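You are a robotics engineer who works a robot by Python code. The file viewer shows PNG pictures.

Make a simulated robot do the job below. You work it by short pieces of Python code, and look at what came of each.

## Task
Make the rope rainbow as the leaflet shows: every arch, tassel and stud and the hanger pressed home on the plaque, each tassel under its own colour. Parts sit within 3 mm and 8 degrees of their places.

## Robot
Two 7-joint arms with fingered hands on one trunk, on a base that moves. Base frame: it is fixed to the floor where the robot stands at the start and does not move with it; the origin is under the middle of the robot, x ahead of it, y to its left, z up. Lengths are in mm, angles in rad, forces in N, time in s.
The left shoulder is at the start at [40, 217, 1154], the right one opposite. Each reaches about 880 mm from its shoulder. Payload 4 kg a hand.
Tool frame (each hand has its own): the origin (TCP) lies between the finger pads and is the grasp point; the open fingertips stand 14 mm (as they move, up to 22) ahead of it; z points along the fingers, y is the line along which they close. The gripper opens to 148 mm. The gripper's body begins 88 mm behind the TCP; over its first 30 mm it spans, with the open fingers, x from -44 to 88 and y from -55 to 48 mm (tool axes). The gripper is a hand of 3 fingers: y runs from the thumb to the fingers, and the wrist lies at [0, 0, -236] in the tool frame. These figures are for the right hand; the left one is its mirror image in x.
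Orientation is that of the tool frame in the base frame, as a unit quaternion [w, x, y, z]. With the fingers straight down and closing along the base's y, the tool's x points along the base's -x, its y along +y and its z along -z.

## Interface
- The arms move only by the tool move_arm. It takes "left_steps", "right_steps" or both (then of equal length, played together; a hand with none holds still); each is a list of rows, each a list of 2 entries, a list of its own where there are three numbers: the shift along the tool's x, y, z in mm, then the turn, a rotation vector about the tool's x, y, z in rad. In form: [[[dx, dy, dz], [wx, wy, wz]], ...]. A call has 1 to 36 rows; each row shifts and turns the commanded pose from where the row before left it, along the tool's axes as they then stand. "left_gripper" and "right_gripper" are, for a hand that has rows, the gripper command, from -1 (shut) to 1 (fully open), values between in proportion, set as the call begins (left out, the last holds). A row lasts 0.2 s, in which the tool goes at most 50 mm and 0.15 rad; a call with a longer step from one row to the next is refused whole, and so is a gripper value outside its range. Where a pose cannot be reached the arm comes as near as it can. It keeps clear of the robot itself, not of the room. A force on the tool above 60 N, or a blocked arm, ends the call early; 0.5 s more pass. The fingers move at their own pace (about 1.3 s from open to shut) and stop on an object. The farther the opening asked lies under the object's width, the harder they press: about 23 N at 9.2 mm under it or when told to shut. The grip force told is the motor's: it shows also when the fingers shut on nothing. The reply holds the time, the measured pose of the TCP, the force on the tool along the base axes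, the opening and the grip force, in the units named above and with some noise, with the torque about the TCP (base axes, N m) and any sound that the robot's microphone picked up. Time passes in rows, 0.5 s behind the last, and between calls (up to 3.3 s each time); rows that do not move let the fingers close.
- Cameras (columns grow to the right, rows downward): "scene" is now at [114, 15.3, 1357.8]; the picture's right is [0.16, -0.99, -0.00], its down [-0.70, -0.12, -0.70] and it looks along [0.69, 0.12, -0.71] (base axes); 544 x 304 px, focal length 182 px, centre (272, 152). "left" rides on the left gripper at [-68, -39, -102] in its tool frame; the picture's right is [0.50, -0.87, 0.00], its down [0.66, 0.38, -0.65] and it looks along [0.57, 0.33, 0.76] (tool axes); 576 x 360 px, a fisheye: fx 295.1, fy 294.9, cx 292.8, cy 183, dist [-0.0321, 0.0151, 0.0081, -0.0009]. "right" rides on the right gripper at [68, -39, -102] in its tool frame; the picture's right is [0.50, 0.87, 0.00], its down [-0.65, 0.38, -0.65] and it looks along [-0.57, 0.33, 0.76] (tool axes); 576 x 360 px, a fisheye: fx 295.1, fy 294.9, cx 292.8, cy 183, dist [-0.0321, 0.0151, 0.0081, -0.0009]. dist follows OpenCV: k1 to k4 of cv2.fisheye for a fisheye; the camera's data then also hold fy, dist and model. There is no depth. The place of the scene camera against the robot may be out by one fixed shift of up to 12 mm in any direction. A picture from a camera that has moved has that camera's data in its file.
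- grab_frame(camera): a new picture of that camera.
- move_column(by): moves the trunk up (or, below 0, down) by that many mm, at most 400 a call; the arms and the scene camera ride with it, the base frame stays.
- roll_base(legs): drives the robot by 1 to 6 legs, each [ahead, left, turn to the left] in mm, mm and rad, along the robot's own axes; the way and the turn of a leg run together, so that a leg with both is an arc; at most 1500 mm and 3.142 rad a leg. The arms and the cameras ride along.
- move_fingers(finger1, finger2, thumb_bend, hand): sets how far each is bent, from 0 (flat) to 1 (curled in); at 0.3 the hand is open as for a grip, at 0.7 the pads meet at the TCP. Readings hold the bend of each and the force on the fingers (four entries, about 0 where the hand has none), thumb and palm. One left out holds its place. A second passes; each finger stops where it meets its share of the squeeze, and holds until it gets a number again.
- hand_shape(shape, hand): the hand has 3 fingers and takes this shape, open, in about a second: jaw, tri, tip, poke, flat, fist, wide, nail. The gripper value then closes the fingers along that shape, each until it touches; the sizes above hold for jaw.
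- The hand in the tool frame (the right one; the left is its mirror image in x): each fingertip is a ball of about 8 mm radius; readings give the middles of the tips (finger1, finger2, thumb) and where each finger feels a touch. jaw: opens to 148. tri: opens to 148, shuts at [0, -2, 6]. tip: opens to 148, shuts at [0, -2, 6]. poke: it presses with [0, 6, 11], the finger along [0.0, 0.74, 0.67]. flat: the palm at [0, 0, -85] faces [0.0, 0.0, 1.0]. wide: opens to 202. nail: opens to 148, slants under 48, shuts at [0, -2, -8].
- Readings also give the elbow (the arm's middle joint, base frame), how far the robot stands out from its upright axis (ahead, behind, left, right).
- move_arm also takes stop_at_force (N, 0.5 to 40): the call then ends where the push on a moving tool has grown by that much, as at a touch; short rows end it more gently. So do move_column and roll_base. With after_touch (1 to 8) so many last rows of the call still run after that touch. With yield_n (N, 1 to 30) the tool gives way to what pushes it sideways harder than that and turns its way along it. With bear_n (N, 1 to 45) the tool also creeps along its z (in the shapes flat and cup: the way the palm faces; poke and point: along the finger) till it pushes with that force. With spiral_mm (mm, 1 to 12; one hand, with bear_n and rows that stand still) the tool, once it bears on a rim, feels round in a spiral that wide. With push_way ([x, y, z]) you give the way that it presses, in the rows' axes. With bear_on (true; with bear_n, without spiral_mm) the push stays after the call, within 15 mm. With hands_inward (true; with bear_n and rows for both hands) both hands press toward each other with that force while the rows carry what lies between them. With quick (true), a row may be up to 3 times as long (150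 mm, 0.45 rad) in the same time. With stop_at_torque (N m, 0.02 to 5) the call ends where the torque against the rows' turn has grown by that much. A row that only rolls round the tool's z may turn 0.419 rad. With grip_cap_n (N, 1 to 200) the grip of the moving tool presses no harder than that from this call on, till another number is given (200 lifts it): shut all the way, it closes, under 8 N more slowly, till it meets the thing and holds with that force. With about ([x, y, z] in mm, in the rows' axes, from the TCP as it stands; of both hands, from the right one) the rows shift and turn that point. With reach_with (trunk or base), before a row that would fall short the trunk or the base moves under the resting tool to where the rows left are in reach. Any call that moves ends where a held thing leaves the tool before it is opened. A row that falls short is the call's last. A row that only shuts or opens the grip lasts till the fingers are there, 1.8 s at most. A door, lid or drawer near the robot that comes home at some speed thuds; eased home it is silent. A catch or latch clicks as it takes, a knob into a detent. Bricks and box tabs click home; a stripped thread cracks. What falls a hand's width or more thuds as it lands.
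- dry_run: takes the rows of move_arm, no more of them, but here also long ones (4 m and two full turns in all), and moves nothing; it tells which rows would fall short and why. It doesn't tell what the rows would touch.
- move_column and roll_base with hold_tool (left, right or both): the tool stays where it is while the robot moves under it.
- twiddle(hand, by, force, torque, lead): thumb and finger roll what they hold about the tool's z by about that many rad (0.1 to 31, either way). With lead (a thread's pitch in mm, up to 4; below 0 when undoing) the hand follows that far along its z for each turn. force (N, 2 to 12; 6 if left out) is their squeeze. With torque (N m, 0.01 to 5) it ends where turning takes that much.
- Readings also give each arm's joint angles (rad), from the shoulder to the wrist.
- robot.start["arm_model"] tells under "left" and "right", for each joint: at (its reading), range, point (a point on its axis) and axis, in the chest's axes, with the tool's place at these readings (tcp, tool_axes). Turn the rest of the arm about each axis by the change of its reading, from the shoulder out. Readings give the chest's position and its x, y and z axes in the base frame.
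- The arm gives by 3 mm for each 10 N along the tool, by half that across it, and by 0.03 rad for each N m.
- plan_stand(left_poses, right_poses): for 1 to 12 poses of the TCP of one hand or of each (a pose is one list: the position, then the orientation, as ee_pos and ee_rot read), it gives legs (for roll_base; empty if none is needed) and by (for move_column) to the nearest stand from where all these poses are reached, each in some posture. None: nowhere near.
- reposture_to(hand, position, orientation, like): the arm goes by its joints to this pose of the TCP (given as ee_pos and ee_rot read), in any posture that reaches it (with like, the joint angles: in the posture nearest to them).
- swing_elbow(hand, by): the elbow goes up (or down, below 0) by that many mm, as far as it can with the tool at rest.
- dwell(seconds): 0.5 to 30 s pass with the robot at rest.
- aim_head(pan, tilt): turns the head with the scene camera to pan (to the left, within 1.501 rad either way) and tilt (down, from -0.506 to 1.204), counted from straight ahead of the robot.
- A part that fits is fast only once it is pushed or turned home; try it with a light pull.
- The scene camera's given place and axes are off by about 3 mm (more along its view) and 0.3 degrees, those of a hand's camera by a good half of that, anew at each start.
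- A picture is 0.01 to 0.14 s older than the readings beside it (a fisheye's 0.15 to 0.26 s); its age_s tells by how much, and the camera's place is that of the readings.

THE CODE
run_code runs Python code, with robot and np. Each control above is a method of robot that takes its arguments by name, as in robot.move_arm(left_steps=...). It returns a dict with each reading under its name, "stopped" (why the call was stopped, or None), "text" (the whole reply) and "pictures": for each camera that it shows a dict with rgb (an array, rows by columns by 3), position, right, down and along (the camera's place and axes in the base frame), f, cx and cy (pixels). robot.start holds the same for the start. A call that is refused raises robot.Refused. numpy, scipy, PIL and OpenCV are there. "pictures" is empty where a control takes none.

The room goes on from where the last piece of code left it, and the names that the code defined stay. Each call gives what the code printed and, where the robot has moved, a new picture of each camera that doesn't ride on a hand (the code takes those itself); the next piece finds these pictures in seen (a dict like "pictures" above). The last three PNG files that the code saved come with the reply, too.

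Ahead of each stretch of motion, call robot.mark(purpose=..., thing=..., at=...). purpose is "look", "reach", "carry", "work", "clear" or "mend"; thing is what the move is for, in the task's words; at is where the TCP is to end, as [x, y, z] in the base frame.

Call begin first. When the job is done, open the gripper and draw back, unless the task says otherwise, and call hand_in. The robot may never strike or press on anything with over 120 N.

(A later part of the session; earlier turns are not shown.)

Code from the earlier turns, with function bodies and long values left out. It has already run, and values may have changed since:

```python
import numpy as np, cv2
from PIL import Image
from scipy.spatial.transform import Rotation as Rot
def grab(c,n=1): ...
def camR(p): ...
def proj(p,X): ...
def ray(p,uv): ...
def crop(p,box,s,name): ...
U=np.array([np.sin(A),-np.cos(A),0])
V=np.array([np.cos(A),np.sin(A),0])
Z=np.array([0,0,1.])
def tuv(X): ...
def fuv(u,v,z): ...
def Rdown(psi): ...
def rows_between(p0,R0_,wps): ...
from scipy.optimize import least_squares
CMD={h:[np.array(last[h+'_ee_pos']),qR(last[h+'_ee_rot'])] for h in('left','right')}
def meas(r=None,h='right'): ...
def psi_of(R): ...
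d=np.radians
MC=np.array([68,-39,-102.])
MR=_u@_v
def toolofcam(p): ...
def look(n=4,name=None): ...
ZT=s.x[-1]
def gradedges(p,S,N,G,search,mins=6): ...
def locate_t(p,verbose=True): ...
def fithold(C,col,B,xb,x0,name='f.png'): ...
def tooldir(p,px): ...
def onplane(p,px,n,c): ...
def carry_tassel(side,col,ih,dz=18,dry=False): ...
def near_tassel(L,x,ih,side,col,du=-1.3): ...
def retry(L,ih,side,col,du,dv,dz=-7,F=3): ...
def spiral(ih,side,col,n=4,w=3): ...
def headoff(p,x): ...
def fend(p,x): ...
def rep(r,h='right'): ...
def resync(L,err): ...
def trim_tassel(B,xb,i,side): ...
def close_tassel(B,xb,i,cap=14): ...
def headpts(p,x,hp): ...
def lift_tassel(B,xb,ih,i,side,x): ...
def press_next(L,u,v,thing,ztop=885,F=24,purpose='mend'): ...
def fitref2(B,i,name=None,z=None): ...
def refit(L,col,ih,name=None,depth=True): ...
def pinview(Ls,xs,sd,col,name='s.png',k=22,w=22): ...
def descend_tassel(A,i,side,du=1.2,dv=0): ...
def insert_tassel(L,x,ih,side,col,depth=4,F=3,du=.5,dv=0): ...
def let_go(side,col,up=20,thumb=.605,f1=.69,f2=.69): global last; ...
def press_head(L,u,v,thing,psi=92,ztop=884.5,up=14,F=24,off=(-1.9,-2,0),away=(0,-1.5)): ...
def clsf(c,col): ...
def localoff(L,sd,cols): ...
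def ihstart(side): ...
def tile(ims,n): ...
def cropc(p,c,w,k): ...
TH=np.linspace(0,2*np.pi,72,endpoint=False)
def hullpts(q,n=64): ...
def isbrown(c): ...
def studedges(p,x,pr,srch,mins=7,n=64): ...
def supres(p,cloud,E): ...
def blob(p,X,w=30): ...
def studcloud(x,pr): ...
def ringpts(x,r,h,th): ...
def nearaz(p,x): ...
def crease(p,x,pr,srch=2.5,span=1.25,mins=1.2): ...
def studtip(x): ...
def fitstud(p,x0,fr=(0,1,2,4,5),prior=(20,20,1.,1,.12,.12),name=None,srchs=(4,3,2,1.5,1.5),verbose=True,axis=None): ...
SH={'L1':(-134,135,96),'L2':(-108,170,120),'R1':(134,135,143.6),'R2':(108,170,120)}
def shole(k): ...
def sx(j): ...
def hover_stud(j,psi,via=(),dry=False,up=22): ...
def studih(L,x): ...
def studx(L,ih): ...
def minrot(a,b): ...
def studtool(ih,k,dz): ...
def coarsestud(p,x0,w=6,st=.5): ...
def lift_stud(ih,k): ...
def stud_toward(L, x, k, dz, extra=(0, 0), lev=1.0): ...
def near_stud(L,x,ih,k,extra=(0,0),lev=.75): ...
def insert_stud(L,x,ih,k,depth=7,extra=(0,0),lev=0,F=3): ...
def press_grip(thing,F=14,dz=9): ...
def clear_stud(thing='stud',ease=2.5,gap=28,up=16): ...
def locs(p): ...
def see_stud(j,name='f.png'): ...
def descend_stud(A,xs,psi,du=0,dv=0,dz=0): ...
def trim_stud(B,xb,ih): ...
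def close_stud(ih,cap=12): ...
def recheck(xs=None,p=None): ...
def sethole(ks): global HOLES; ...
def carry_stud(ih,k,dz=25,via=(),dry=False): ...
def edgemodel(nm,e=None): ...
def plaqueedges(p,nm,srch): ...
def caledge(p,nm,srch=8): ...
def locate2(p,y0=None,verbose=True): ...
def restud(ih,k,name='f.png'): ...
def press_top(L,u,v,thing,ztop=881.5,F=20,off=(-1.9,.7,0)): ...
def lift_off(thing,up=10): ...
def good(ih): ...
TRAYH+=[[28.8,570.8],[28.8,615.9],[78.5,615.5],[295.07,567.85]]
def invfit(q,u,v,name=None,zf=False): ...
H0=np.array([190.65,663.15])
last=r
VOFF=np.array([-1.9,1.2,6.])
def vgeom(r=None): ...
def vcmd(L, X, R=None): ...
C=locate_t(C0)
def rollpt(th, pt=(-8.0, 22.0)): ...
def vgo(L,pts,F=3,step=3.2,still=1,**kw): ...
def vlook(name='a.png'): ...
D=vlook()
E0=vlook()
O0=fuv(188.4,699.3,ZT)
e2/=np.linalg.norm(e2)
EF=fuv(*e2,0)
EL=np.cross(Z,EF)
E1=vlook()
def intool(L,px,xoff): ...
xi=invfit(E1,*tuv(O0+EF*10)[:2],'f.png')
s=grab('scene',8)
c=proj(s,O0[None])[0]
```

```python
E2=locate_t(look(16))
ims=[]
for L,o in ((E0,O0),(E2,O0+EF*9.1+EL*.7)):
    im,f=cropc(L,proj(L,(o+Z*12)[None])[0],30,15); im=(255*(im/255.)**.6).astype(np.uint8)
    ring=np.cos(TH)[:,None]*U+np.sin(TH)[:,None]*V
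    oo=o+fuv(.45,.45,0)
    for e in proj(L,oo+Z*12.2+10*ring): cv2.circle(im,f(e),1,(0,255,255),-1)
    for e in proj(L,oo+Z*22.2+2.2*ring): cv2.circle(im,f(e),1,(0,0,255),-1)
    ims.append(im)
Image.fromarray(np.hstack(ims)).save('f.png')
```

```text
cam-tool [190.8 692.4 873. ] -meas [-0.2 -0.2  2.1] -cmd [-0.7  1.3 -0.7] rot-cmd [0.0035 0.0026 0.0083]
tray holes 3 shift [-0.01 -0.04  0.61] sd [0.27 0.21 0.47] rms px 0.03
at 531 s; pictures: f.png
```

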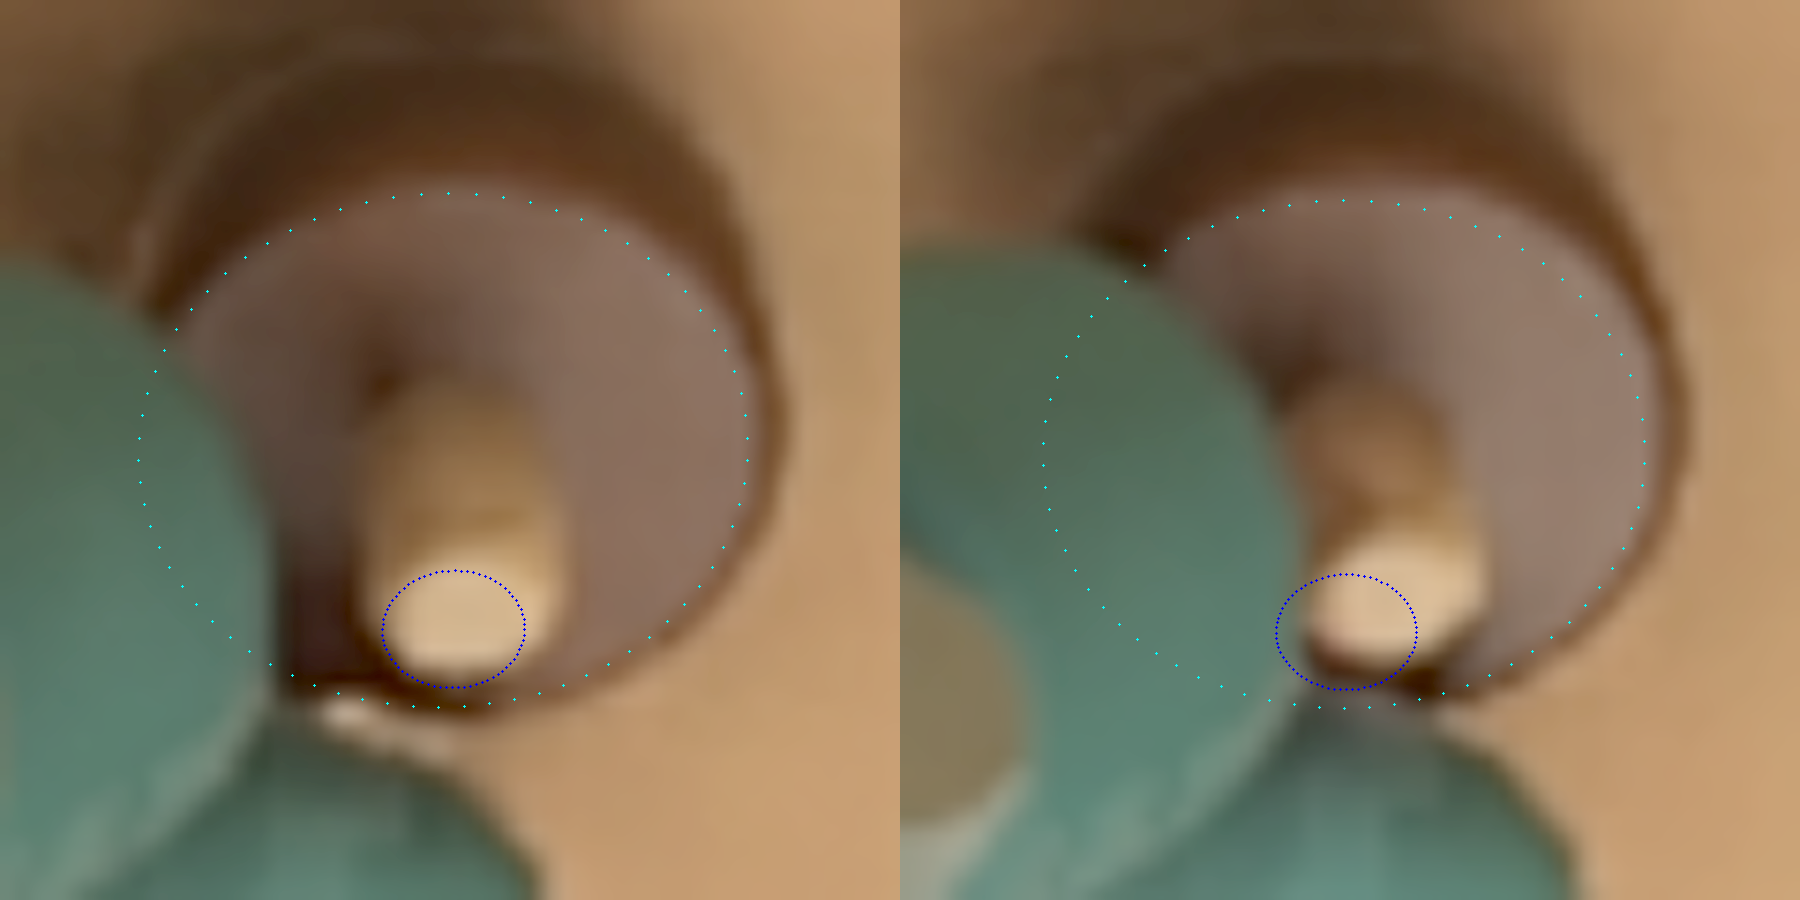

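```python
r=vgo(E2,[(6,24.6,0),(11.5,26.3,0)],step=3,still=2)
E3=vlook()
```

```text
t=532.6 stop= uvz=[190.1 681.5 875.4] psi=124.2 zax=[ 0.002  0.    -1.   ] F=[ 0.  -0.3 -0.2] gap=71.4 grip=0.1 ff=[0.1, 0.1, 0.1, 0.0, 0.0, 0.0] tips=[[70.1, 41.2, 5.7], [-7.0, 3.9, 6.5], [0.4, -7.7, 5.6]]  []
cam-tool [192.1 682.9 876.8] -meas [2.1 1.4 1.4] -cmd [-0.   1.1 -0.3] rot-cmd [0.0058 0.0029 0.0022]
tray holes 5 shift [-1.27 -0.41 -0.29] sd [0.24 0.22 0.34] rms px 0.09
V rel [11.88 -0.68 25.91] None
at 533 s; pictures: scene, a.png
```

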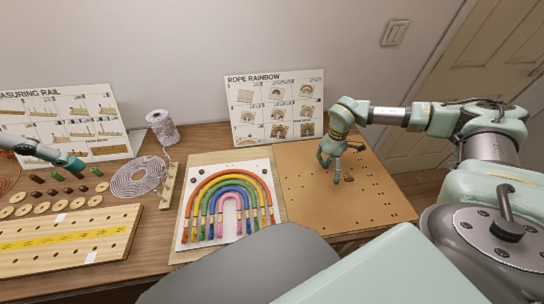

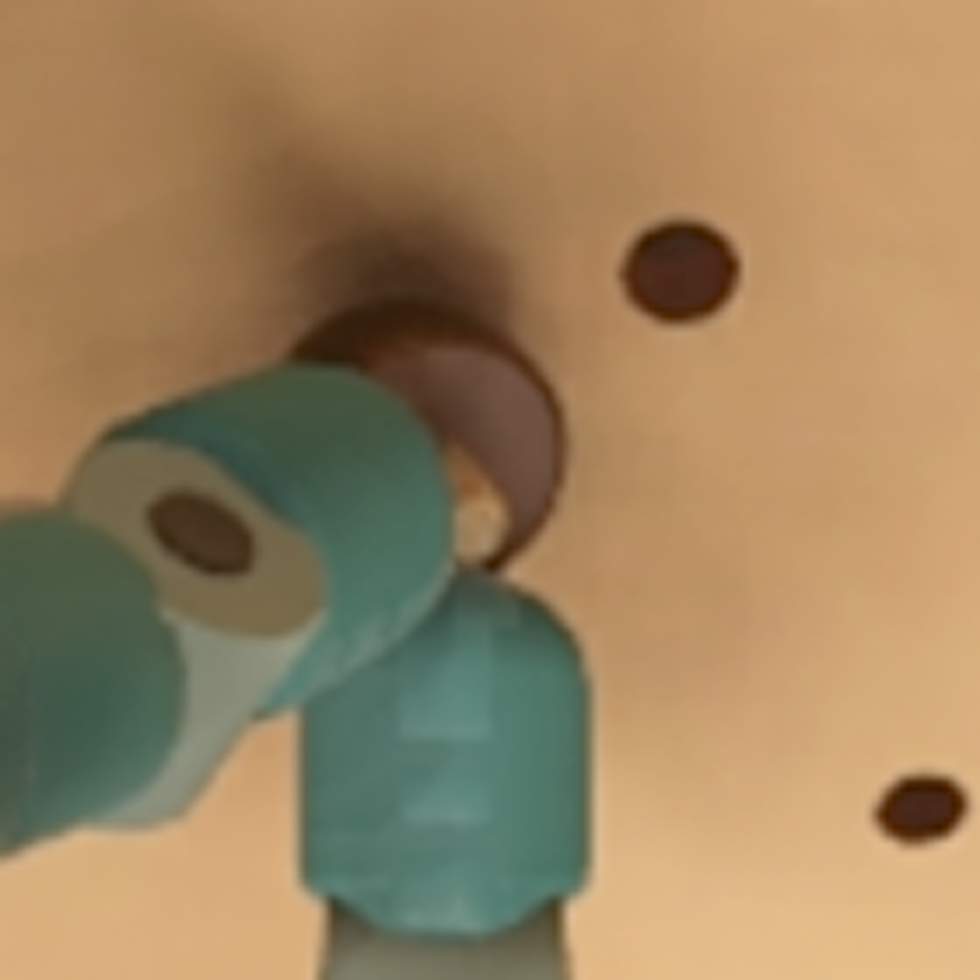

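```python
ring3=np.c_[np.cos(TH),np.sin(TH),0*TH]
def rolled(a,l,th,yaw=0):
    # stud rolled by th toward EF; (a,l) = place of the middle of its flat face; lowest point on the tray
    Rb=np.c_[EF,EL,Z]@Rot.from_euler('ZY',[yaw,th]).as_matrix()   # local z = pin direction
    body=np.concatenate([ring3*r_+[0,0,-h_] for r_,h_ in ((10.2,0),(10.85,.8),(10.85,8.9),(8.9,12.0))])@Rb.T
    face=(ring3*10.1)@Rb.T; tip=(ring3*2.1+[0,0,10])@Rb.T; pin=np.concatenate([ring3*2.9+[0,0,z_] for z_ in (0,8)])@Rb.T
    o=O0+EF*a+EL*l; o[2]=ZT-min(body[:,2].min(),tip[:,2].min(),pin[:,2].min())
    return o+body,o+face,o+tip,o+pin,o,Rb
def drawroll(L,xs,w=34,k=12,name='f.png',cen=None):
    ims=[]
    for x in xs:
        b,fc,tp_,pn,o,Rb=rolled(*x); im,f=cropc(L,proj(L,(rolled(*xs[0])[4] if cen is None else cen)[None])[0],w,k); im=(255*(im/255.)**.6).astype(np.uint8)
        for e in hullpts(proj(L,b),96)[0]: cv2.circle(im,f(e),1,(255,255,0),-1)
        for e in proj(L,fc): cv2.circle(im,f(e),1,(0,255,255),-1)
        for e in proj(L,tp_): cv2.circle(im,f(e),1,(0,0,255),-1)
        for e in hullpts(proj(L,np.r_[pn,tp_]),50)[0]: cv2.circle(im,f(e),1,(255,0,0),-1)
        ims.append(im)
    Image.fromarray(tile(ims,2 if len(ims)>1 else 1)).save(name)
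def fitroll(L,x0,free=(0,1,2),srs=(4,2.5,1.5),withpin=False):
    x=np.array(list(x0)+[0]*(4-len(x0)),float); free=list(free)
    for sr in srs:
        b,fc,tp_,pn,o,Rb=rolled(*x); S,N=hullpts(proj(L,b),64); i,E,Nn,g=gradedges(L,S,N,np.ones(64,bool),sr,mins=4)
        def rs(y):
            xx=x.copy(); xx[free]=y; return ((proj(L,rolled(*xx)[0])@Nn.T).max(0)-(E*Nn).sum(1))/.3
        s=least_squares(rs,x[free],loss='soft_l1'); x[free]=s.x
    print('fit',x[:2].round(2),np.degrees(x[2:]).round(1),'n',len(i),'rms',(np.sqrt(np.mean(s.fun**2))*.3).round(2),'z',round(rolled(*x)[4][2]-ZT,2)); return x
E3=locate_t(look(12))
xs_=[fitroll(E3,[15.5,0,d(t)],free=(0,1)) for t in (10,20,30,40)]
drawroll(E3,xs_,w=30,k=12)
```

```text
cam-tool [192.1 682.9 876.8] -meas [2.1 1.4 1.4] -cmd [-0.   1.1 -0.3] rot-cmd [0.0058 0.0029 0.0022]
tray holes 5 shift [-1.27 -0.41 -0.3 ] sd [0.24 0.22 0.34] rms px 0.09
fit [14.08  0.6 ] [10.  0.] n 37 rms 0.62 z 13.36
fit [15.28  1.23] [20.  0.] n 37 rms 0.37 z 14.32
fit [16.23  1.62] [30.  0.] n 36 rms 0.3 z 14.84
fit [15.21  1.32] [40.  0.] n 21 rms 0.87 z 14.91
at 533 s; pictures: f.png
```

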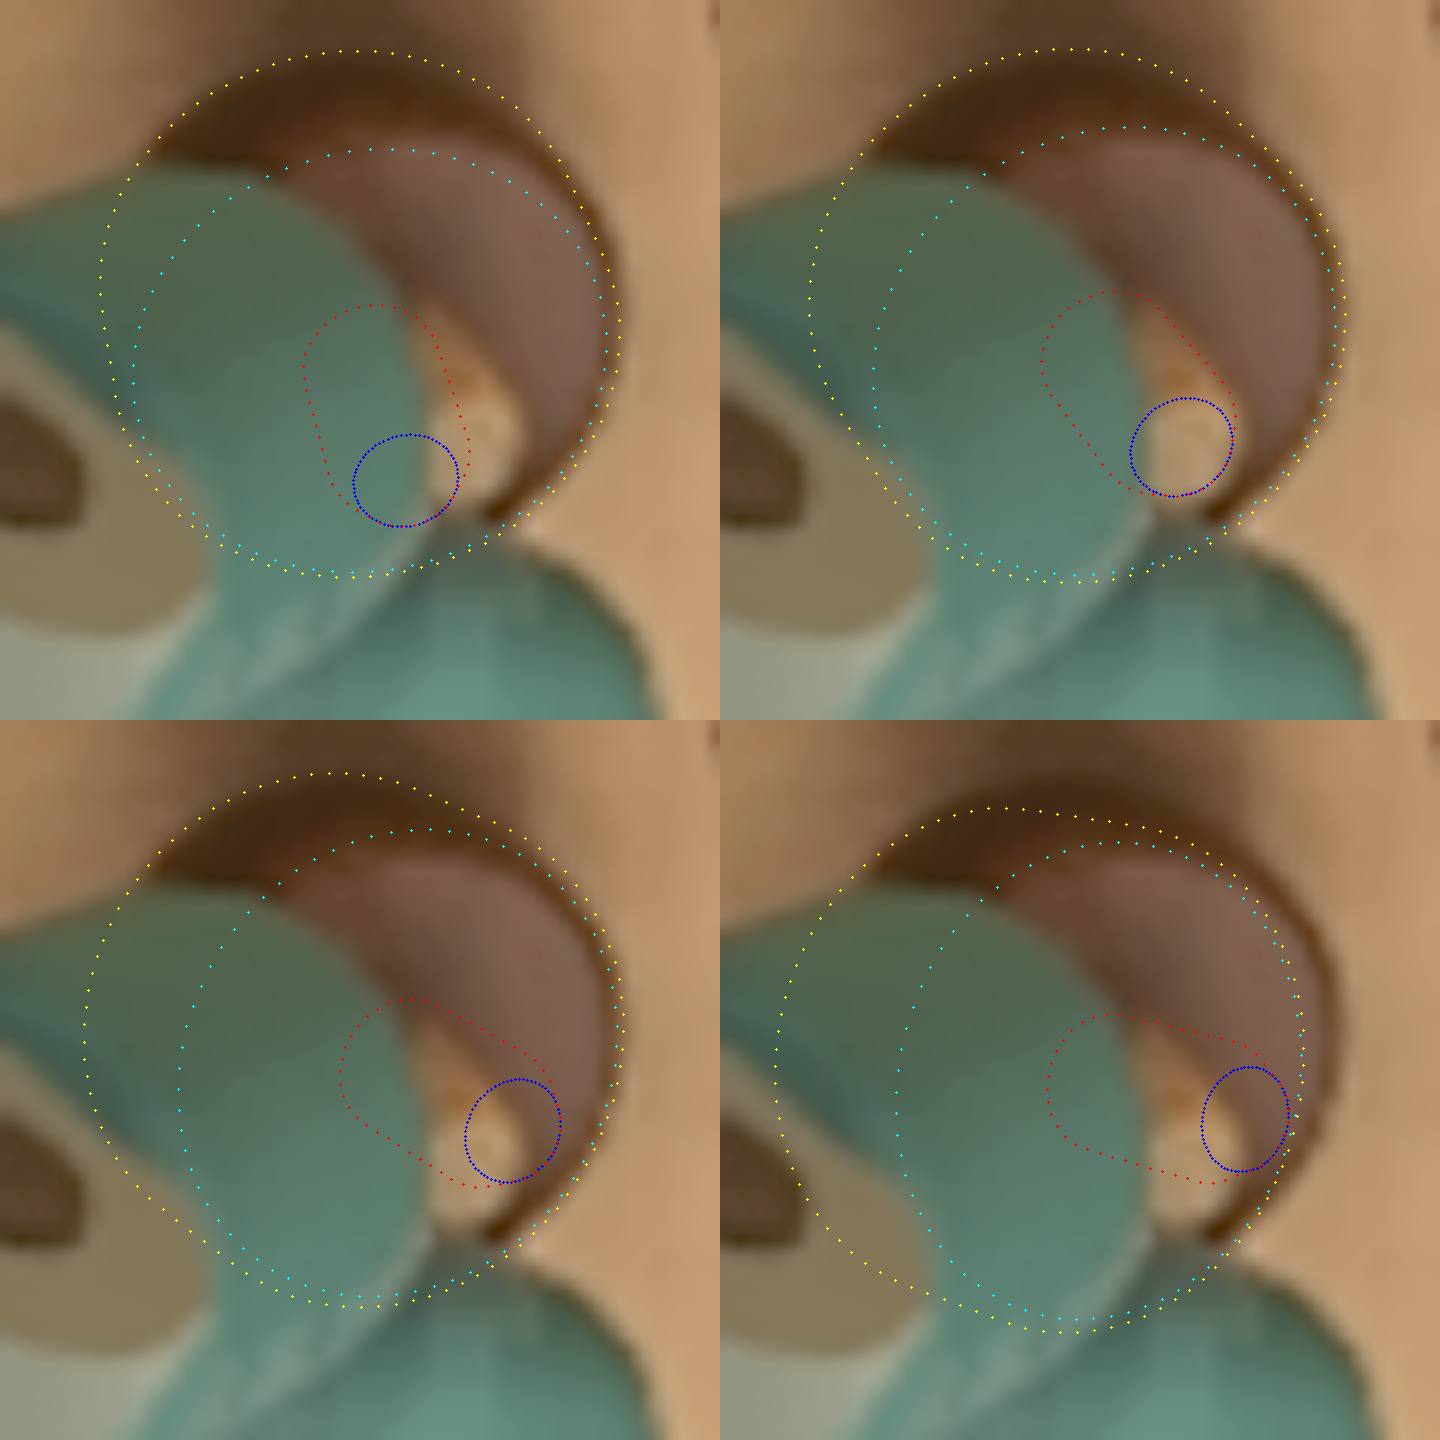

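```python
robot.mark(purpose='mend',thing='stud',at=(O0+EF*42+Z*28).tolist())
r=vgo(E3,[(16.5,26.7,0),(22,27.1,0),(30,25.9,0),(37,22.8,0)],step=3,still=2)
E4=vlook(); crop(E4,(0,0,576,360),2,'b.png')
```

```text
t=535.2 stop= uvz=[193.3 658.3 873.4] psi=124.7 zax=[ 0.005 -0.009 -1.   ] F=[-0.1  1.3 -0.4] gap=71.4 grip=0.1 ff=[0.1, 0.1, 0.0, 0.1, 0.0, 0.0] tips=[[70.1, 41.2, 5.7], [-7.0, 3.9, 6.5], [0.4, -7.7, 5.6]]  []
cam-tool [193.5 658.6 872.8] -meas [ 0.1  0.3 -0.6] -cmd [-1.   1.8 -1.2] rot-cmd [-0.0033 -0.0024  0.0045]
tray holes 6 shift [-0.71 -0.93  1.33] sd [0.23 0.21 0.34] rms px 0.88
V rel [36.78 -0.12 23.46] None
at 535 s; pictures: scene, a.png, b.png
```

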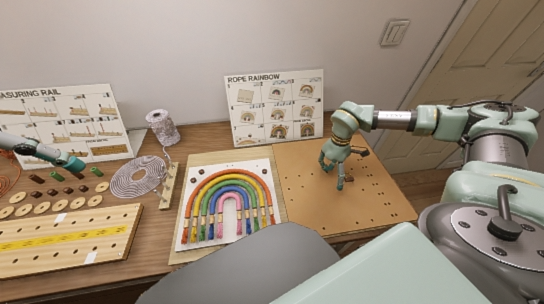

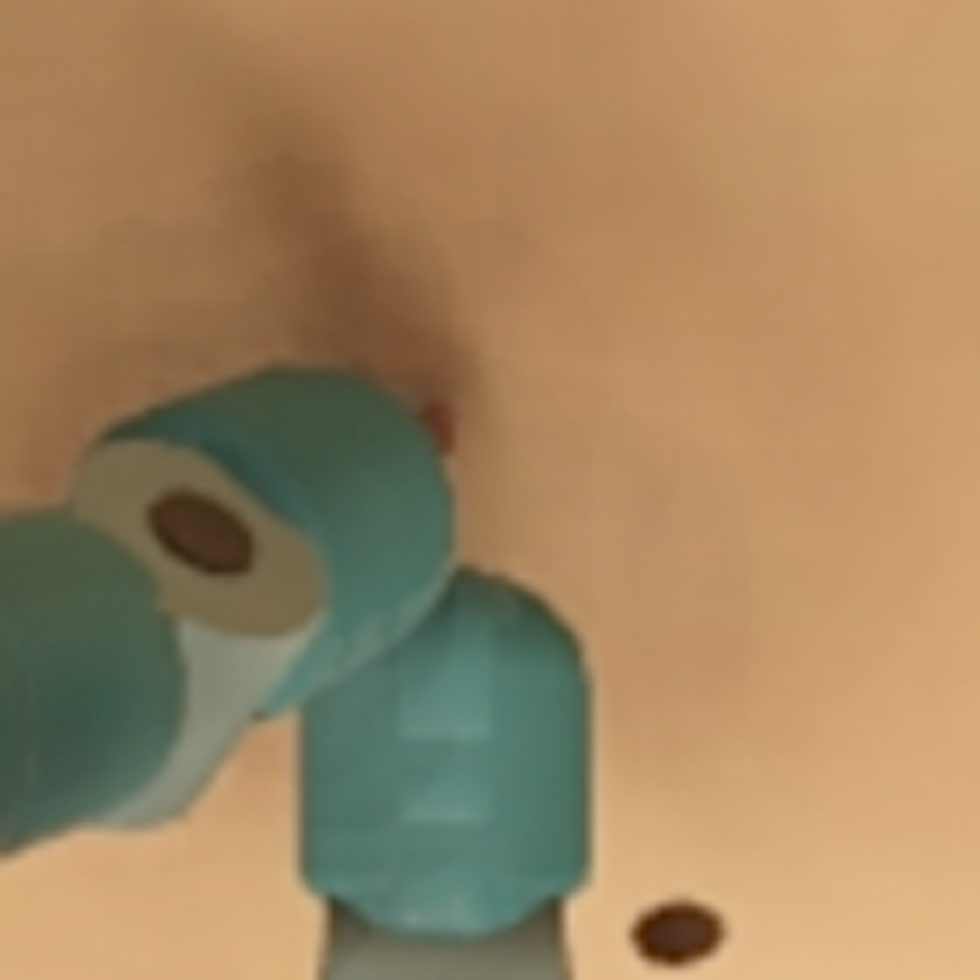

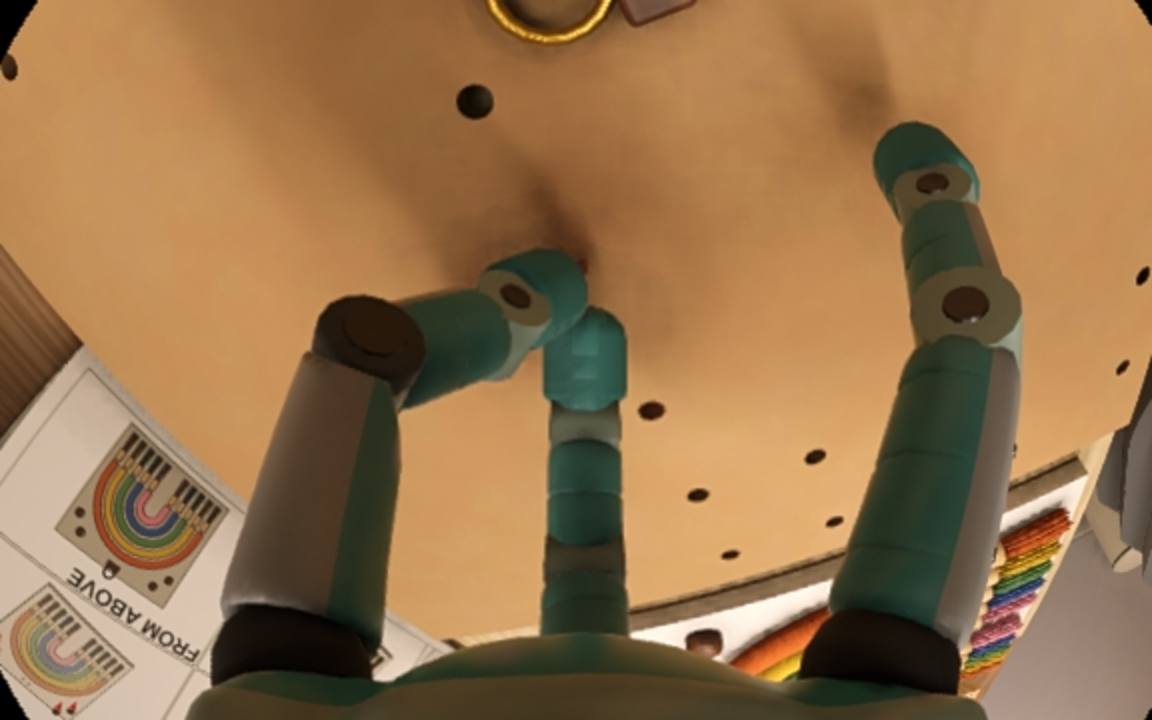

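```python
drawroll(E4,[[32,0,d(90),0],[12,0,0,0]],w=55,k=8)
s=grab('scene',16); c=proj(s,(O0+EF*30)[None])[0]
ims=[]
for x in (None,[32,0,d(90),0],[12,0,0,0]):
    im,f=cropc(s,c,16,20); im=(255*(im/255.)**.6).astype(np.uint8)
    tp,Rt=toolofcam(E4)
    for h in TRAYH[:5]: cv2.drawMarker(im,f(proj(s,fuv(h[0],h[1],ZT)[None])[0]),(0,255,0),cv2.MARKER_CROSS,9,1)
    if x is not None:
        b,fc,tp_,pn,o,Rb=rolled(*x)
        for e in hullpts(proj(s,b),50)[0]: cv2.circle(im,f(e),1,(255,255,0),-1)
        for e in proj(s,tp_): cv2.circle(im,f(e),1,(0,0,255),-1)
    ims.append(im)
Image.fromarray(np.hstack(ims)).save('s.png')
```

```text
at 535 s; pictures: f.png, s.png
```

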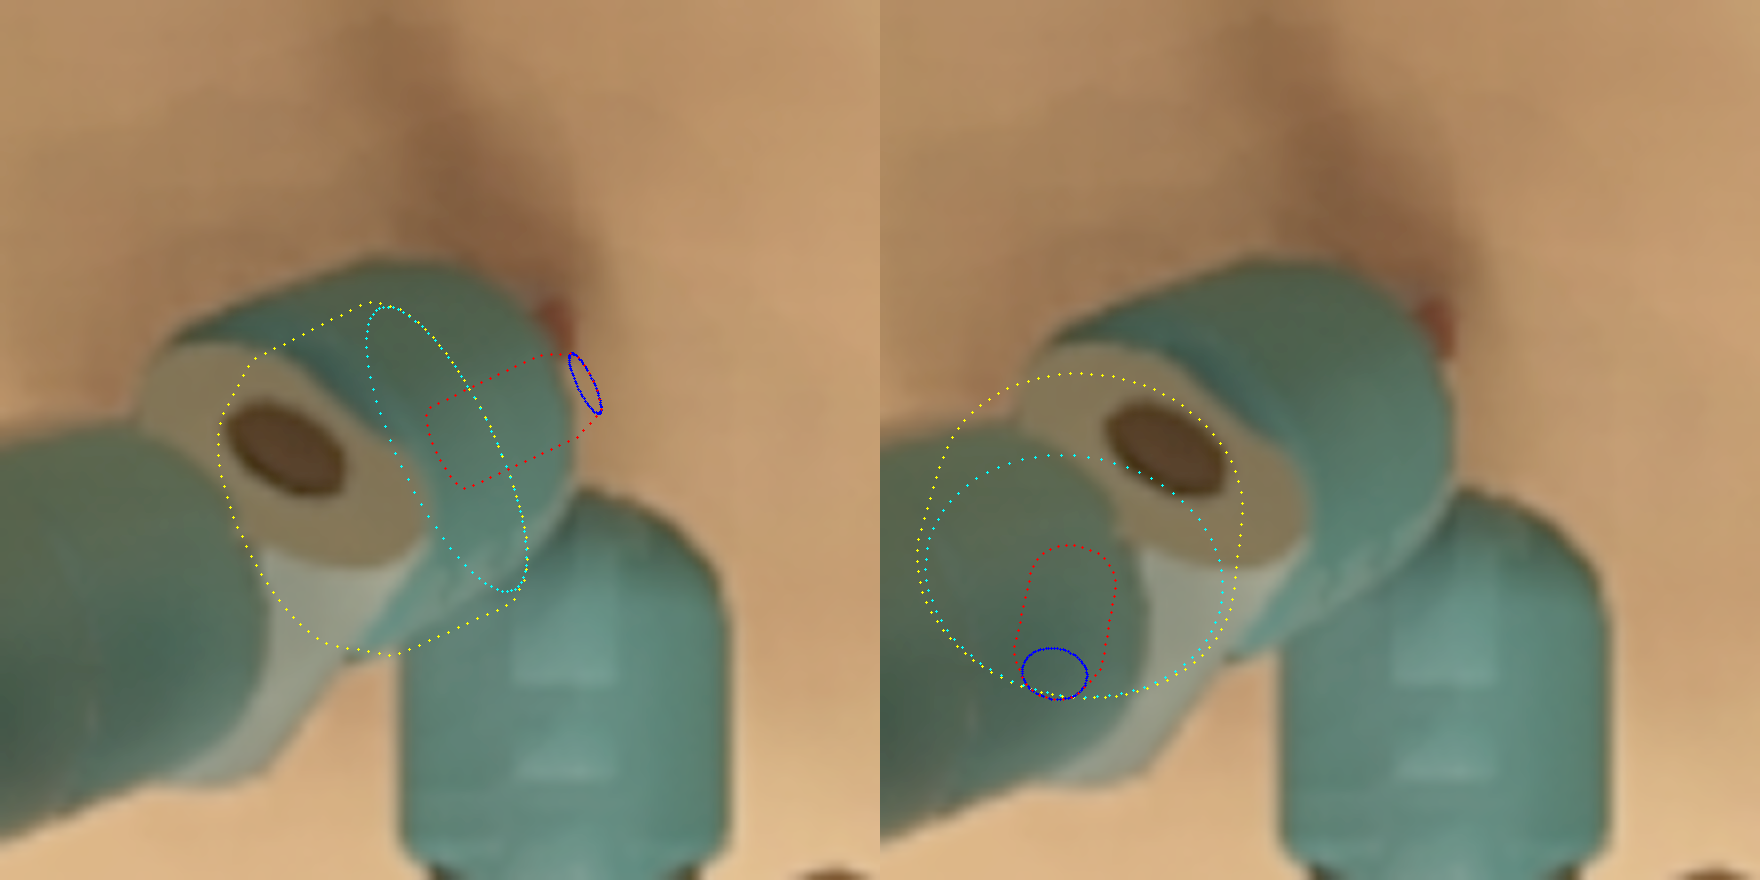

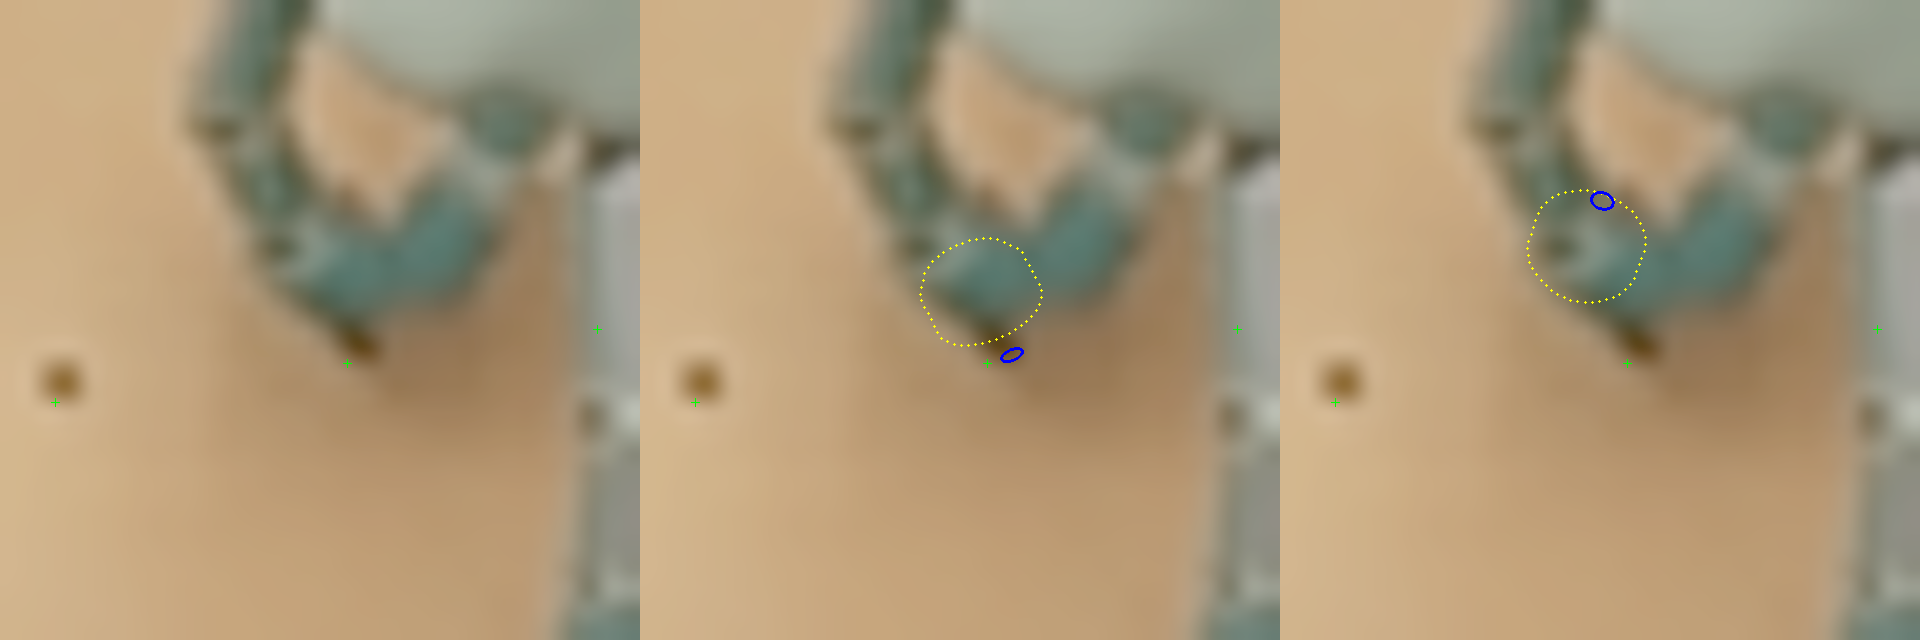

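```python
robot.mark(purpose='mend',thing='stud',at=(O0+EF*14+Z*38).tolist())
r=vgo(E4,[(38,28,0),(34,33,0),(9,33,0)],step=7,still=2)
E5=vlook()
```

```text
t=537.3 stop= uvz=[191.6 684.8 882.3] psi=124.7 zax=[-0.002 -0.002 -1.   ] F=[-0.4  0.5  0.4] gap=71.4 grip=0.0 ff=[0.0, 0.0, 0.0, 0.1, 0.1, 0.0] tips=[[70.1, 41.2, 5.7], [-7.0, 3.9, 6.5], [0.4, -7.7, 5.6]]  []
cam-tool [191.5 686.7 883. ] -meas [-0.1  1.9  0.7] -cmd [-1.4  2.2 -0.5] rot-cmd [-0.0039 -0.0001  0.0077]
tray holes 5 shift [-0.95 -2.03  0.18] sd [0.26 0.21 0.31] rms px 0.16
V rel [ 9.73 -0.78 32.54] None
at 537 s; pictures: scene, a.png
```

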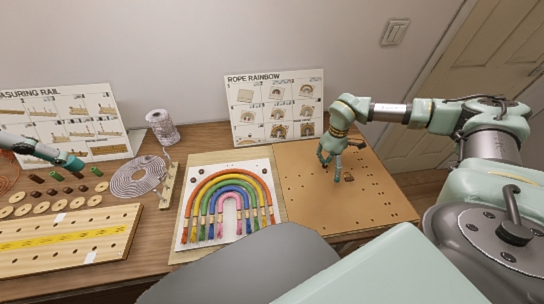

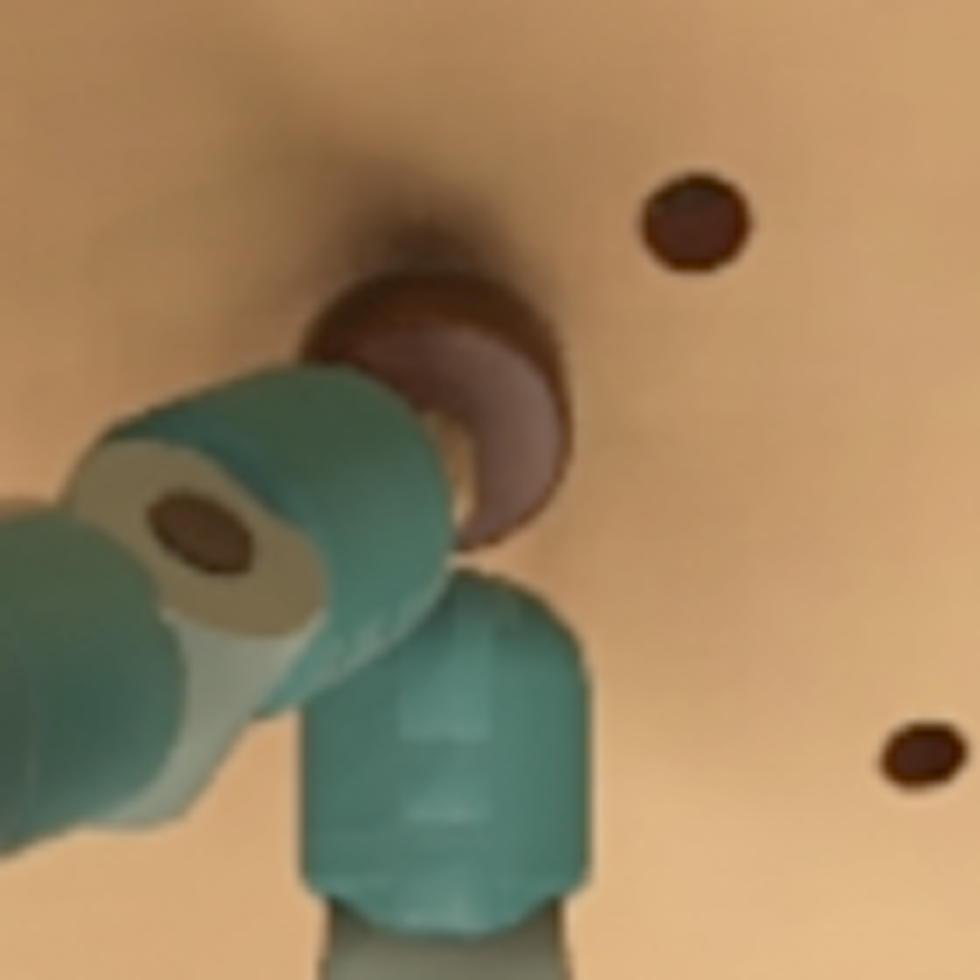

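```python
xi=invfit(E5,*tuv(O0+EF*13.5)[:2]); 
ch=np.array(last['chest position']); ax=np.array(last['chest axes']); print('chest',tuv(ch).round(0),'fwd',tuv(ax[0]).round(2))
print('L sh',tuv(ch+35*ax[0]+217*ax[1]).round(0),'R sh',tuv(ch+35*ax[0]-217*ax[1]).round(0),'L tcp',tuv(meas(h='left')[0]).round(0),'L psi',np.degrees(psi_of(meas(h='left')[1])),'L elbow',tuv(last['left_elbow']).round(0),'R elbow',tuv(last['right_elbow']).round(0))
print(CMD.keys(), MC, MR.round(3))
print(robot.start['arm_model']['left'])
```

```text
inv stud [187.62 687.45 850.83] n 44 rms 0.35
chest [ -93.  182. 1236.] fwd [-0.29  0.96 -0.  ]
L sh [-311.  153. 1236.] R sh [ 104.  278. 1236.] L tcp [-436.  473. 1212.] L psi 106.89861990707467 L elbow [-628.  291. 1356.] R elbow [ 391.  500. 1194.]
dict_keys(['left', 'right']) [  68.  -39. -102.] [[ 0.5   -0.656 -0.565]
 [ 0.866  0.379  0.327]
 [-0.    -0.653  0.758]]
{'at': [2.0546, 0.88942, -1.45072, 2.01917, -1.95669, 2.37452, -1.23552], 'range': [[-1.15192, 2.96706], [-0.40143, 2.56563], [-2.56563, 2.56563], [0.03491, 2.51327], [-2.86234, 2.86234], [-2.86234, 2.86234], [-3.00197, 3.00197]], 'point': [[35.1, 145.8, 1.0], [35.1, 216.0, 1.1], [96.1, 301.1, 33.5], [257.1, 480.8, 123.1], [308.9, 413.7, 163.2], [369.8, 243.6, 218.5], [370.1, 243.6, 163.5]], 'axis': [[0.0, -1.0, -0.0005], [-0.4688, -0.0004, 0.8833], [-0.5563, -0.7766, -0.2957], [0.5477, -0.075, -0.8333], [-0.322, 0.9004, -0.2927], [0.28, 0.8186, 0.5015], [-0.0069, 0.0008, 1.0]], 'slides': [False, False, False, False, False, False, False], 'tcp': [371.4, 243.4, -17.2], 'tool_axes': [[-1.0, -0.0018, -0.0069], [-0.0018, 1.0, -0.0008], [0.0069, -0.0008, -1.0]]}
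at 537 s; pictures: none, as the robot has not moved
```

```python
def handR(zdir,roll,h):
    # tool z along zdir, the hand camera 'roll' (rad, about zdir) from straight up
    z=np.array(zdir,float); z/=np.linalg.norm(z); up=Z-z*(Z@z); up/=np.linalg.norm(up); up=Rot.from_rotvec(z*roll).apply(up)
    c=np.array([68. if h=='right' else -68.,-39,0]); c/=np.linalg.norm(c); T=np.c_[c,np.cross([0,0,1],c),[0,0,1]]
    return np.c_[up,np.cross(z,up),z]@T.T
def tryho(X,beta,rr,rl,gap=0,psi0=124.7,verbose=True):
    a=fuv(np.cos(d(beta)),np.sin(d(beta)),0); X=fuv(*X)
    RR=handR(-a,d(rr),'right'); RL=handR(a,d(rl),'left')
    pr,Rr_=CMD['right']; pl,Rl_=meas(h='left')
    wr=[(pr+Z*40,Rdown(d(psi0))),(X+a*6,RR),(X+a*6,RR),(X+a*6,RR)]
    wl=[(pl,Rl_),(X-a*160+Z*30,RL),(X-a*60,RL),(X-a*(6+gap),RL)]
    r=robot.dry_run(right_steps=rows_between(pr,Rr_,wr),left_steps=rows_between(pl,Rl_,wl))
    print(X.round(0),beta,rr,rl,gap,'turn R',np.degrees(Rot.from_matrix(RR@Rr_.T).magnitude()).round(0),'L',np.degrees(Rot.from_matrix(RL@Rl_.T).magnitude()).round(0),'\n  ',r['text'][:900]); return r
for rr,rl in ((0,60),(0,-60),(30,30),(-30,-30)):
    r=tryho((110,620,950),15,rr,rl)
print(r.keys())
```

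```text
[624.  84. 950.] 15 0 60 0 turn R 152.0 L 140.0 
   left hand would fall short: row 2, 3, 4 (row 2: joint 4 at its end (1 is at the shoulder); short by 320.0 mm and 1.676 rad; another posture of the arm reaches the last pose; with reach_with the robot looks for a place from which the rows are in reach)
left fingertips at the last pose, as now bent (base frame): [[621.0, 84.0, 1033.0], [681.0, 123.0, 911.0], [562.0, 46.0, 910.0]]
right fingertips at the last pose, as now bent (base frame): [[684.0, 124.0, 990.0], [625.0, 85.0, 941.0], [619.0, 81.0, 953.0]]
[624.  84. 950.] 15 0 -60 0 turn R 152.0 L 90.0 
   every row is in reach
left fingertips at the last pose, as now bent (base frame): [[681.0, 123.0, 911.0], [562.0, 46.0, 910.0], [621.0, 84.0, 1033.0]]
right fingertips at the last pose, as now bent (base frame): [[684.0, 124.0, 990.0], [625.0, 85.0, 941.0], [619.0, 81.0, 953.0]]
[624.  84. 950.] 15 30 30 0 turn R 172.0 L 121.0 
   left hand would fall short: row 2 (row 2: joint 4 at its end (1 is at the shoulder); short by 273.0 mm and 1.239 rad; another posture of the arm reaches the last pose; with reach_with the robot looks for a place from which the rows are in reach)
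left fingertips at the last pose, as now bent (base frame): [[656.0, 107.0, 1022.0], [656.0, 107.0, 880.0], [552.0, 40.0, 951.0]]
right fingertips at the last pose, as now bent (base frame): [[694.0, 130.0, 949.0], [621.0, 83.0, 942.0], [621.0, 83.0, 956.0]]
[624.  84. 950.] 15 -30 -30 0 turn R 132.0 L 94.0 
   every row is in reach
left fingertips at the last pose, as now bent (base frame): [[690.0, 129.0, 952.0], [587.0, 63.0, 880.0], [587.0, 62.0, 1022.0]]
right fingertips at the last pose, as now bent (base frame): [[659.0, 108.0, 1020.0], [628.0, 87.0, 942.0], [618.0, 81.0, 949.0]]
dict_keys(['stopped', 'text', 'every row is in reach', 'left fingertips at the last pose, as now bent (base frame)', 'right fingertips at the last pose, as now bent (base frame)', 'pictures'])
at 537 s; pictures: scene
```

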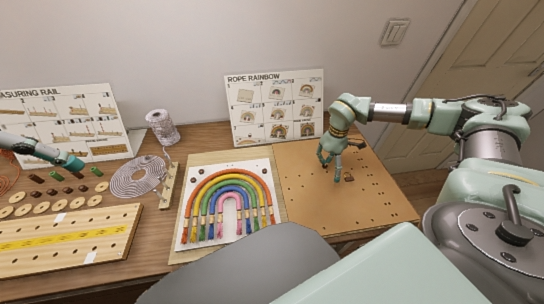

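```python
for gap in (0,-10,-20,-40,-80):
    r=tryho((110,620,945),15,-120,-60,gap)
r=tryho((110,620,945),15,120,-60,0)
```

```text
[624.  84. 945.] 15 -120 -60 0 turn R 92.0 L 90.0 
   every row is in reach
left fingertips at the last pose, as now bent (base frame): [[681.0, 123.0, 906.0], [562.0, 46.0, 905.0], [621.0, 84.0, 1028.0]]
right fingertips at the last pose, as now bent (base frame): [[565.0, 46.0, 985.0], [631.0, 89.0, 948.0], [625.0, 85.0, 936.0]]
[624.  84. 945.] 15 -120 -60 -10 turn R 92.0 L 90.0 
   every row is in reach
left fingertips at the last pose, as now bent (base frame): [[687.0, 115.0, 906.0], [567.0, 38.0, 905.0], [627.0, 76.0, 1028.0]]
right fingertips at the last pose, as now bent (base frame): [[565.0, 46.0, 985.0], [631.0, 89.0, 948.0], [625.0, 85.0, 936.0]]
[624.  84. 945.] 15 -120 -60 -20 turn R 92.0 L 90.0 
   every row is in reach
left fingertips at the last pose, as now bent (base frame): [[692.0, 106.0, 906.0], [573.0, 30.0, 905.0], [632.0, 68.0, 1028.0]]
right fingertips at the last pose, as now bent (base frame): [[565.0, 46.0, 985.0], [631.0, 89.0, 948.0], [625.0, 85.0, 936.0]]
[624.  84. 945.] 15 -120 -60 -40 turn R 92.0 L 90.0 
   every row is in reach
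left fingertips at the last pose, as now bent (base frame): [[703.0, 89.0, 906.0], [583.0, 13.0, 905.0], [643.0, 51.0, 1028.0]]
right fingertips at the last pose, as now bent (base frame): [[565.0, 46.0, 985.0], [631.0, 89.0, 948.0], [625.0, 85.0, 936.0]]
[624.  84. 945.] 15 -120 -60 -80 turn R 92.0 L 90.0 
   every row is in reach
left fingertips at the last pose, as now bent (base frame): [[725.0, 56.0, 906.0], [605.0, -21.0, 905.0], [664.0, 17.0, 1028.0]]
right fingertips at the last pose, as now bent (base frame): [[565.0, 46.0, 985.0], [631.0, 89.0, 948.0], [625.0, 85.0, 936.0]]
[624.  84. 945.] 15 120 -60 0 turn R 126.0 L 90.0 
   every row is in reach
left fingertips at the last pose, as now bent (base frame): [[681.0, 123.0, 906.0], [562.0, 46.0, 905.0], [621.0, 84.0, 1028.0]]
right fingertips at the last pose, as now bent (base frame): [[625.0, 85.0, 862.0], [619.0, 81.0, 948.0], [631.0, 89.0, 948.0]]
at 537 s; pictures: scene
```

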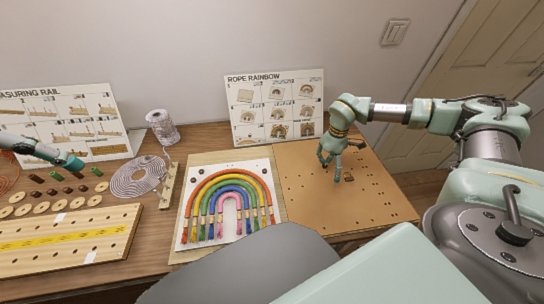

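```python
for gap in (-130,-180,-250):
    r=tryho((110,620,945),15,-120,-60,gap)
# the left hand brought sideways against the resting right hand
pl,Rl_=meas(h='left'); a=fuv(np.cos(d(15)),np.sin(d(15)),0); RL=handR(a,d(-60),'left'); pr=meas()[0]
for off,dz in ((60,40),(20,40),(-20,40),(60,110),(20,110),(-30,110)):
    print(off,dz,robot.dry_run(left_steps=rows_between(pl,Rl_,[(pr-a*250+Z*dz,RL),(pr-a*off+Z*dz,RL)]))['text'][:260].replace('\n',' | '))
```

```text
[624.  84. 945.] 15 -120 -60 -130 turn R 92.0 L 90.0 
   left hand would fall short: row 4 (row 4: the arm would meet the robot's body; short by 58.0 mm and 0.0 rad; the last pose is in reach with the trunk moved by -50.0 mm; with reach_with the robot looks for a place from which the rows are in reach)
left fingertips at the last pose, as now bent (base frame): [[752.0, 14.0, 906.0], [632.0, -63.0, 905.0], [691.0, -25.0, 1028.0]]
right fingertips at the last pose, as now bent (base frame): [[565.0, 46.0, 985.0], [631.0, 89.0, 948.0], [625.0, 85.0, 936.0]]
[624.  84. 945.] 15 -120 -60 -180 turn R 92.0 L 90.0 
   left hand would fall short: row 4 (row 4: the arm would meet the robot's body; short by 106.0 mm and 0.0 rad; no clear posture reaches the last pose from here; it does with the base 0.0 mm ahead and -100.0 to the left; with reach_with the robot looks for a place from which the rows are in reach)
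left fingertips at the last pose, as now bent (base frame): [[779.0, -28.0, 906.0], [659.0, -105.0, 905.0], [718.0, -67.0, 1028.0]]
right fingertips at the last pose, as now bent (base frame): [[565.0, 46.0, 985.0], [631.0, 89.0, 948.0], [625.0, 85.0, 936.0]]
[624.  84. 945.] 15 -120 -60 -250 turn R 92.0 L 90.0 
   left hand would fall short: row 4 (row 4: the arm would meet the robot's body; short by 175.0 mm and 0.0 rad; no clear posture reaches the last pose from here; it does with the base 0.0 mm ahead and -100.0 to the left and the trunk moved by -300.0; with reach_with the robot looks for a place from which the rows are in reach)
left fingertips at the last pose, as now bent (base frame): [[816.0, -87.0, 906.0], [697.0, -164.0, 905.0], [756.0, -126.0, 1028.0]]
right fingertips at the last pose, as now bent (base frame): [[565.0, 46.0, 985.0], [631.0, 89.0, 948.0], [625.0, 85.0, 936.0]]
60 40 every row is in reach | left fingertips at the last pose, as now bent (base frame): [[739.0, 111.0, 883.0], [619.0, 34.0, 882.0], [679.0, 72.0, 1006.0]]
20 40 left hand would fall short: row 2 (row 2: the arm would meet the robot's body; short by 23.0 mm and 0.0 rad; the last pose is in reach with the trunk moved by -200.0 mm; with reach_with the robot looks for a place from which the rows are in reach) | left fingert
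-20 40 left hand would fall short: row 2 (row 2: the arm would meet the robot's body; short by 56.0 mm and 0.0 rad; the last pose is in reach with the trunk moved by -200.0 mm; with reach_with the robot looks for a place from which the rows are in reach) | left fingert
60 110 every row is in reach | left fingertips at the last pose, as now bent (base frame): [[739.0, 110.0, 953.0], [619.0, 34.0, 952.0], [679.0, 72.0, 1076.0]]
20 110 left hand would fall short: row 2 (row 2: the arm would meet the robot's body; short by 31.0 mm and 0.0 rad; the last pose is in reach with the trunk moved by -100.0 mm; with reach_with the robot looks for a place from which the rows are in reach) | left fingert
-30 110 left hand would fall short: row 2 (row 2: the arm would meet the robot's body; short by 81.0 mm and 0.0 rad; the last pose is in reach with the trunk moved by -250.0 mm; with reach_with the robot looks for a place from which the rows are in reach) | left fingert
at 537 s; pictures: scene
```

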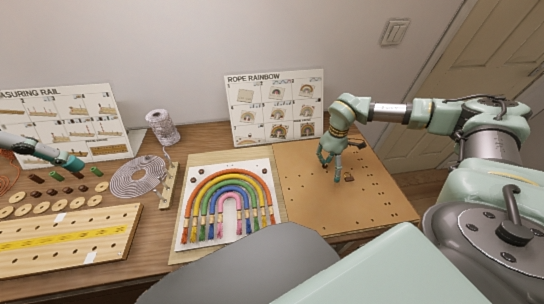

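```python
pr0=robot.start['pictures']['right']; pl0=grab('left',12)
print(robot.start['right_fingertips'],robot.start['left_fingertips'],last['left_fingertips'])
a_=cv2.resize(pr0['rgb'],None,fx=3,fy=3,interpolation=cv2.INTER_CUBIC); b_=cv2.resize(pl0['rgb'],None,fx=3,fy=3,interpolation=cv2.INTER_CUBIC)
g=lambda im:(255*(im/255.)**.7).astype(np.uint8)
Image.fromarray(g(a_)).save('a.png'); Image.fromarray(g(b_)).save('b.png')
pl,Rl_=meas(h='left'); print(Rl_.T@(pl0['position']-pl), (Rl_.T@camR(pl0)).round(3)); print(SH)
```

```text
[[70.9, 41.4, 5.6], [-70.9, 41.9, 6.4], [-0.4, -82.1, 5.3]] [[-71.7, 40.7, 5.9], [70.8, 41.0, 5.4], [0.6, -82.2, 6.4]] [[-71.7, 40.7, 5.9], [70.8, 41.0, 5.4], [0.6, -82.2, 6.4]]
[ -68.09166393  -37.90684501 -102.12113594] [[ 0.5    0.656  0.565]
 [-0.866  0.378  0.328]
 [ 0.002 -0.653  0.757]]
{'L1': (-134, 135, 96), 'L2': (-108, 170, 120), 'R1': (134, 135, 143.6), 'R2': (108, 170, 120)}
at 537 s; pictures: a.png, b.png
```

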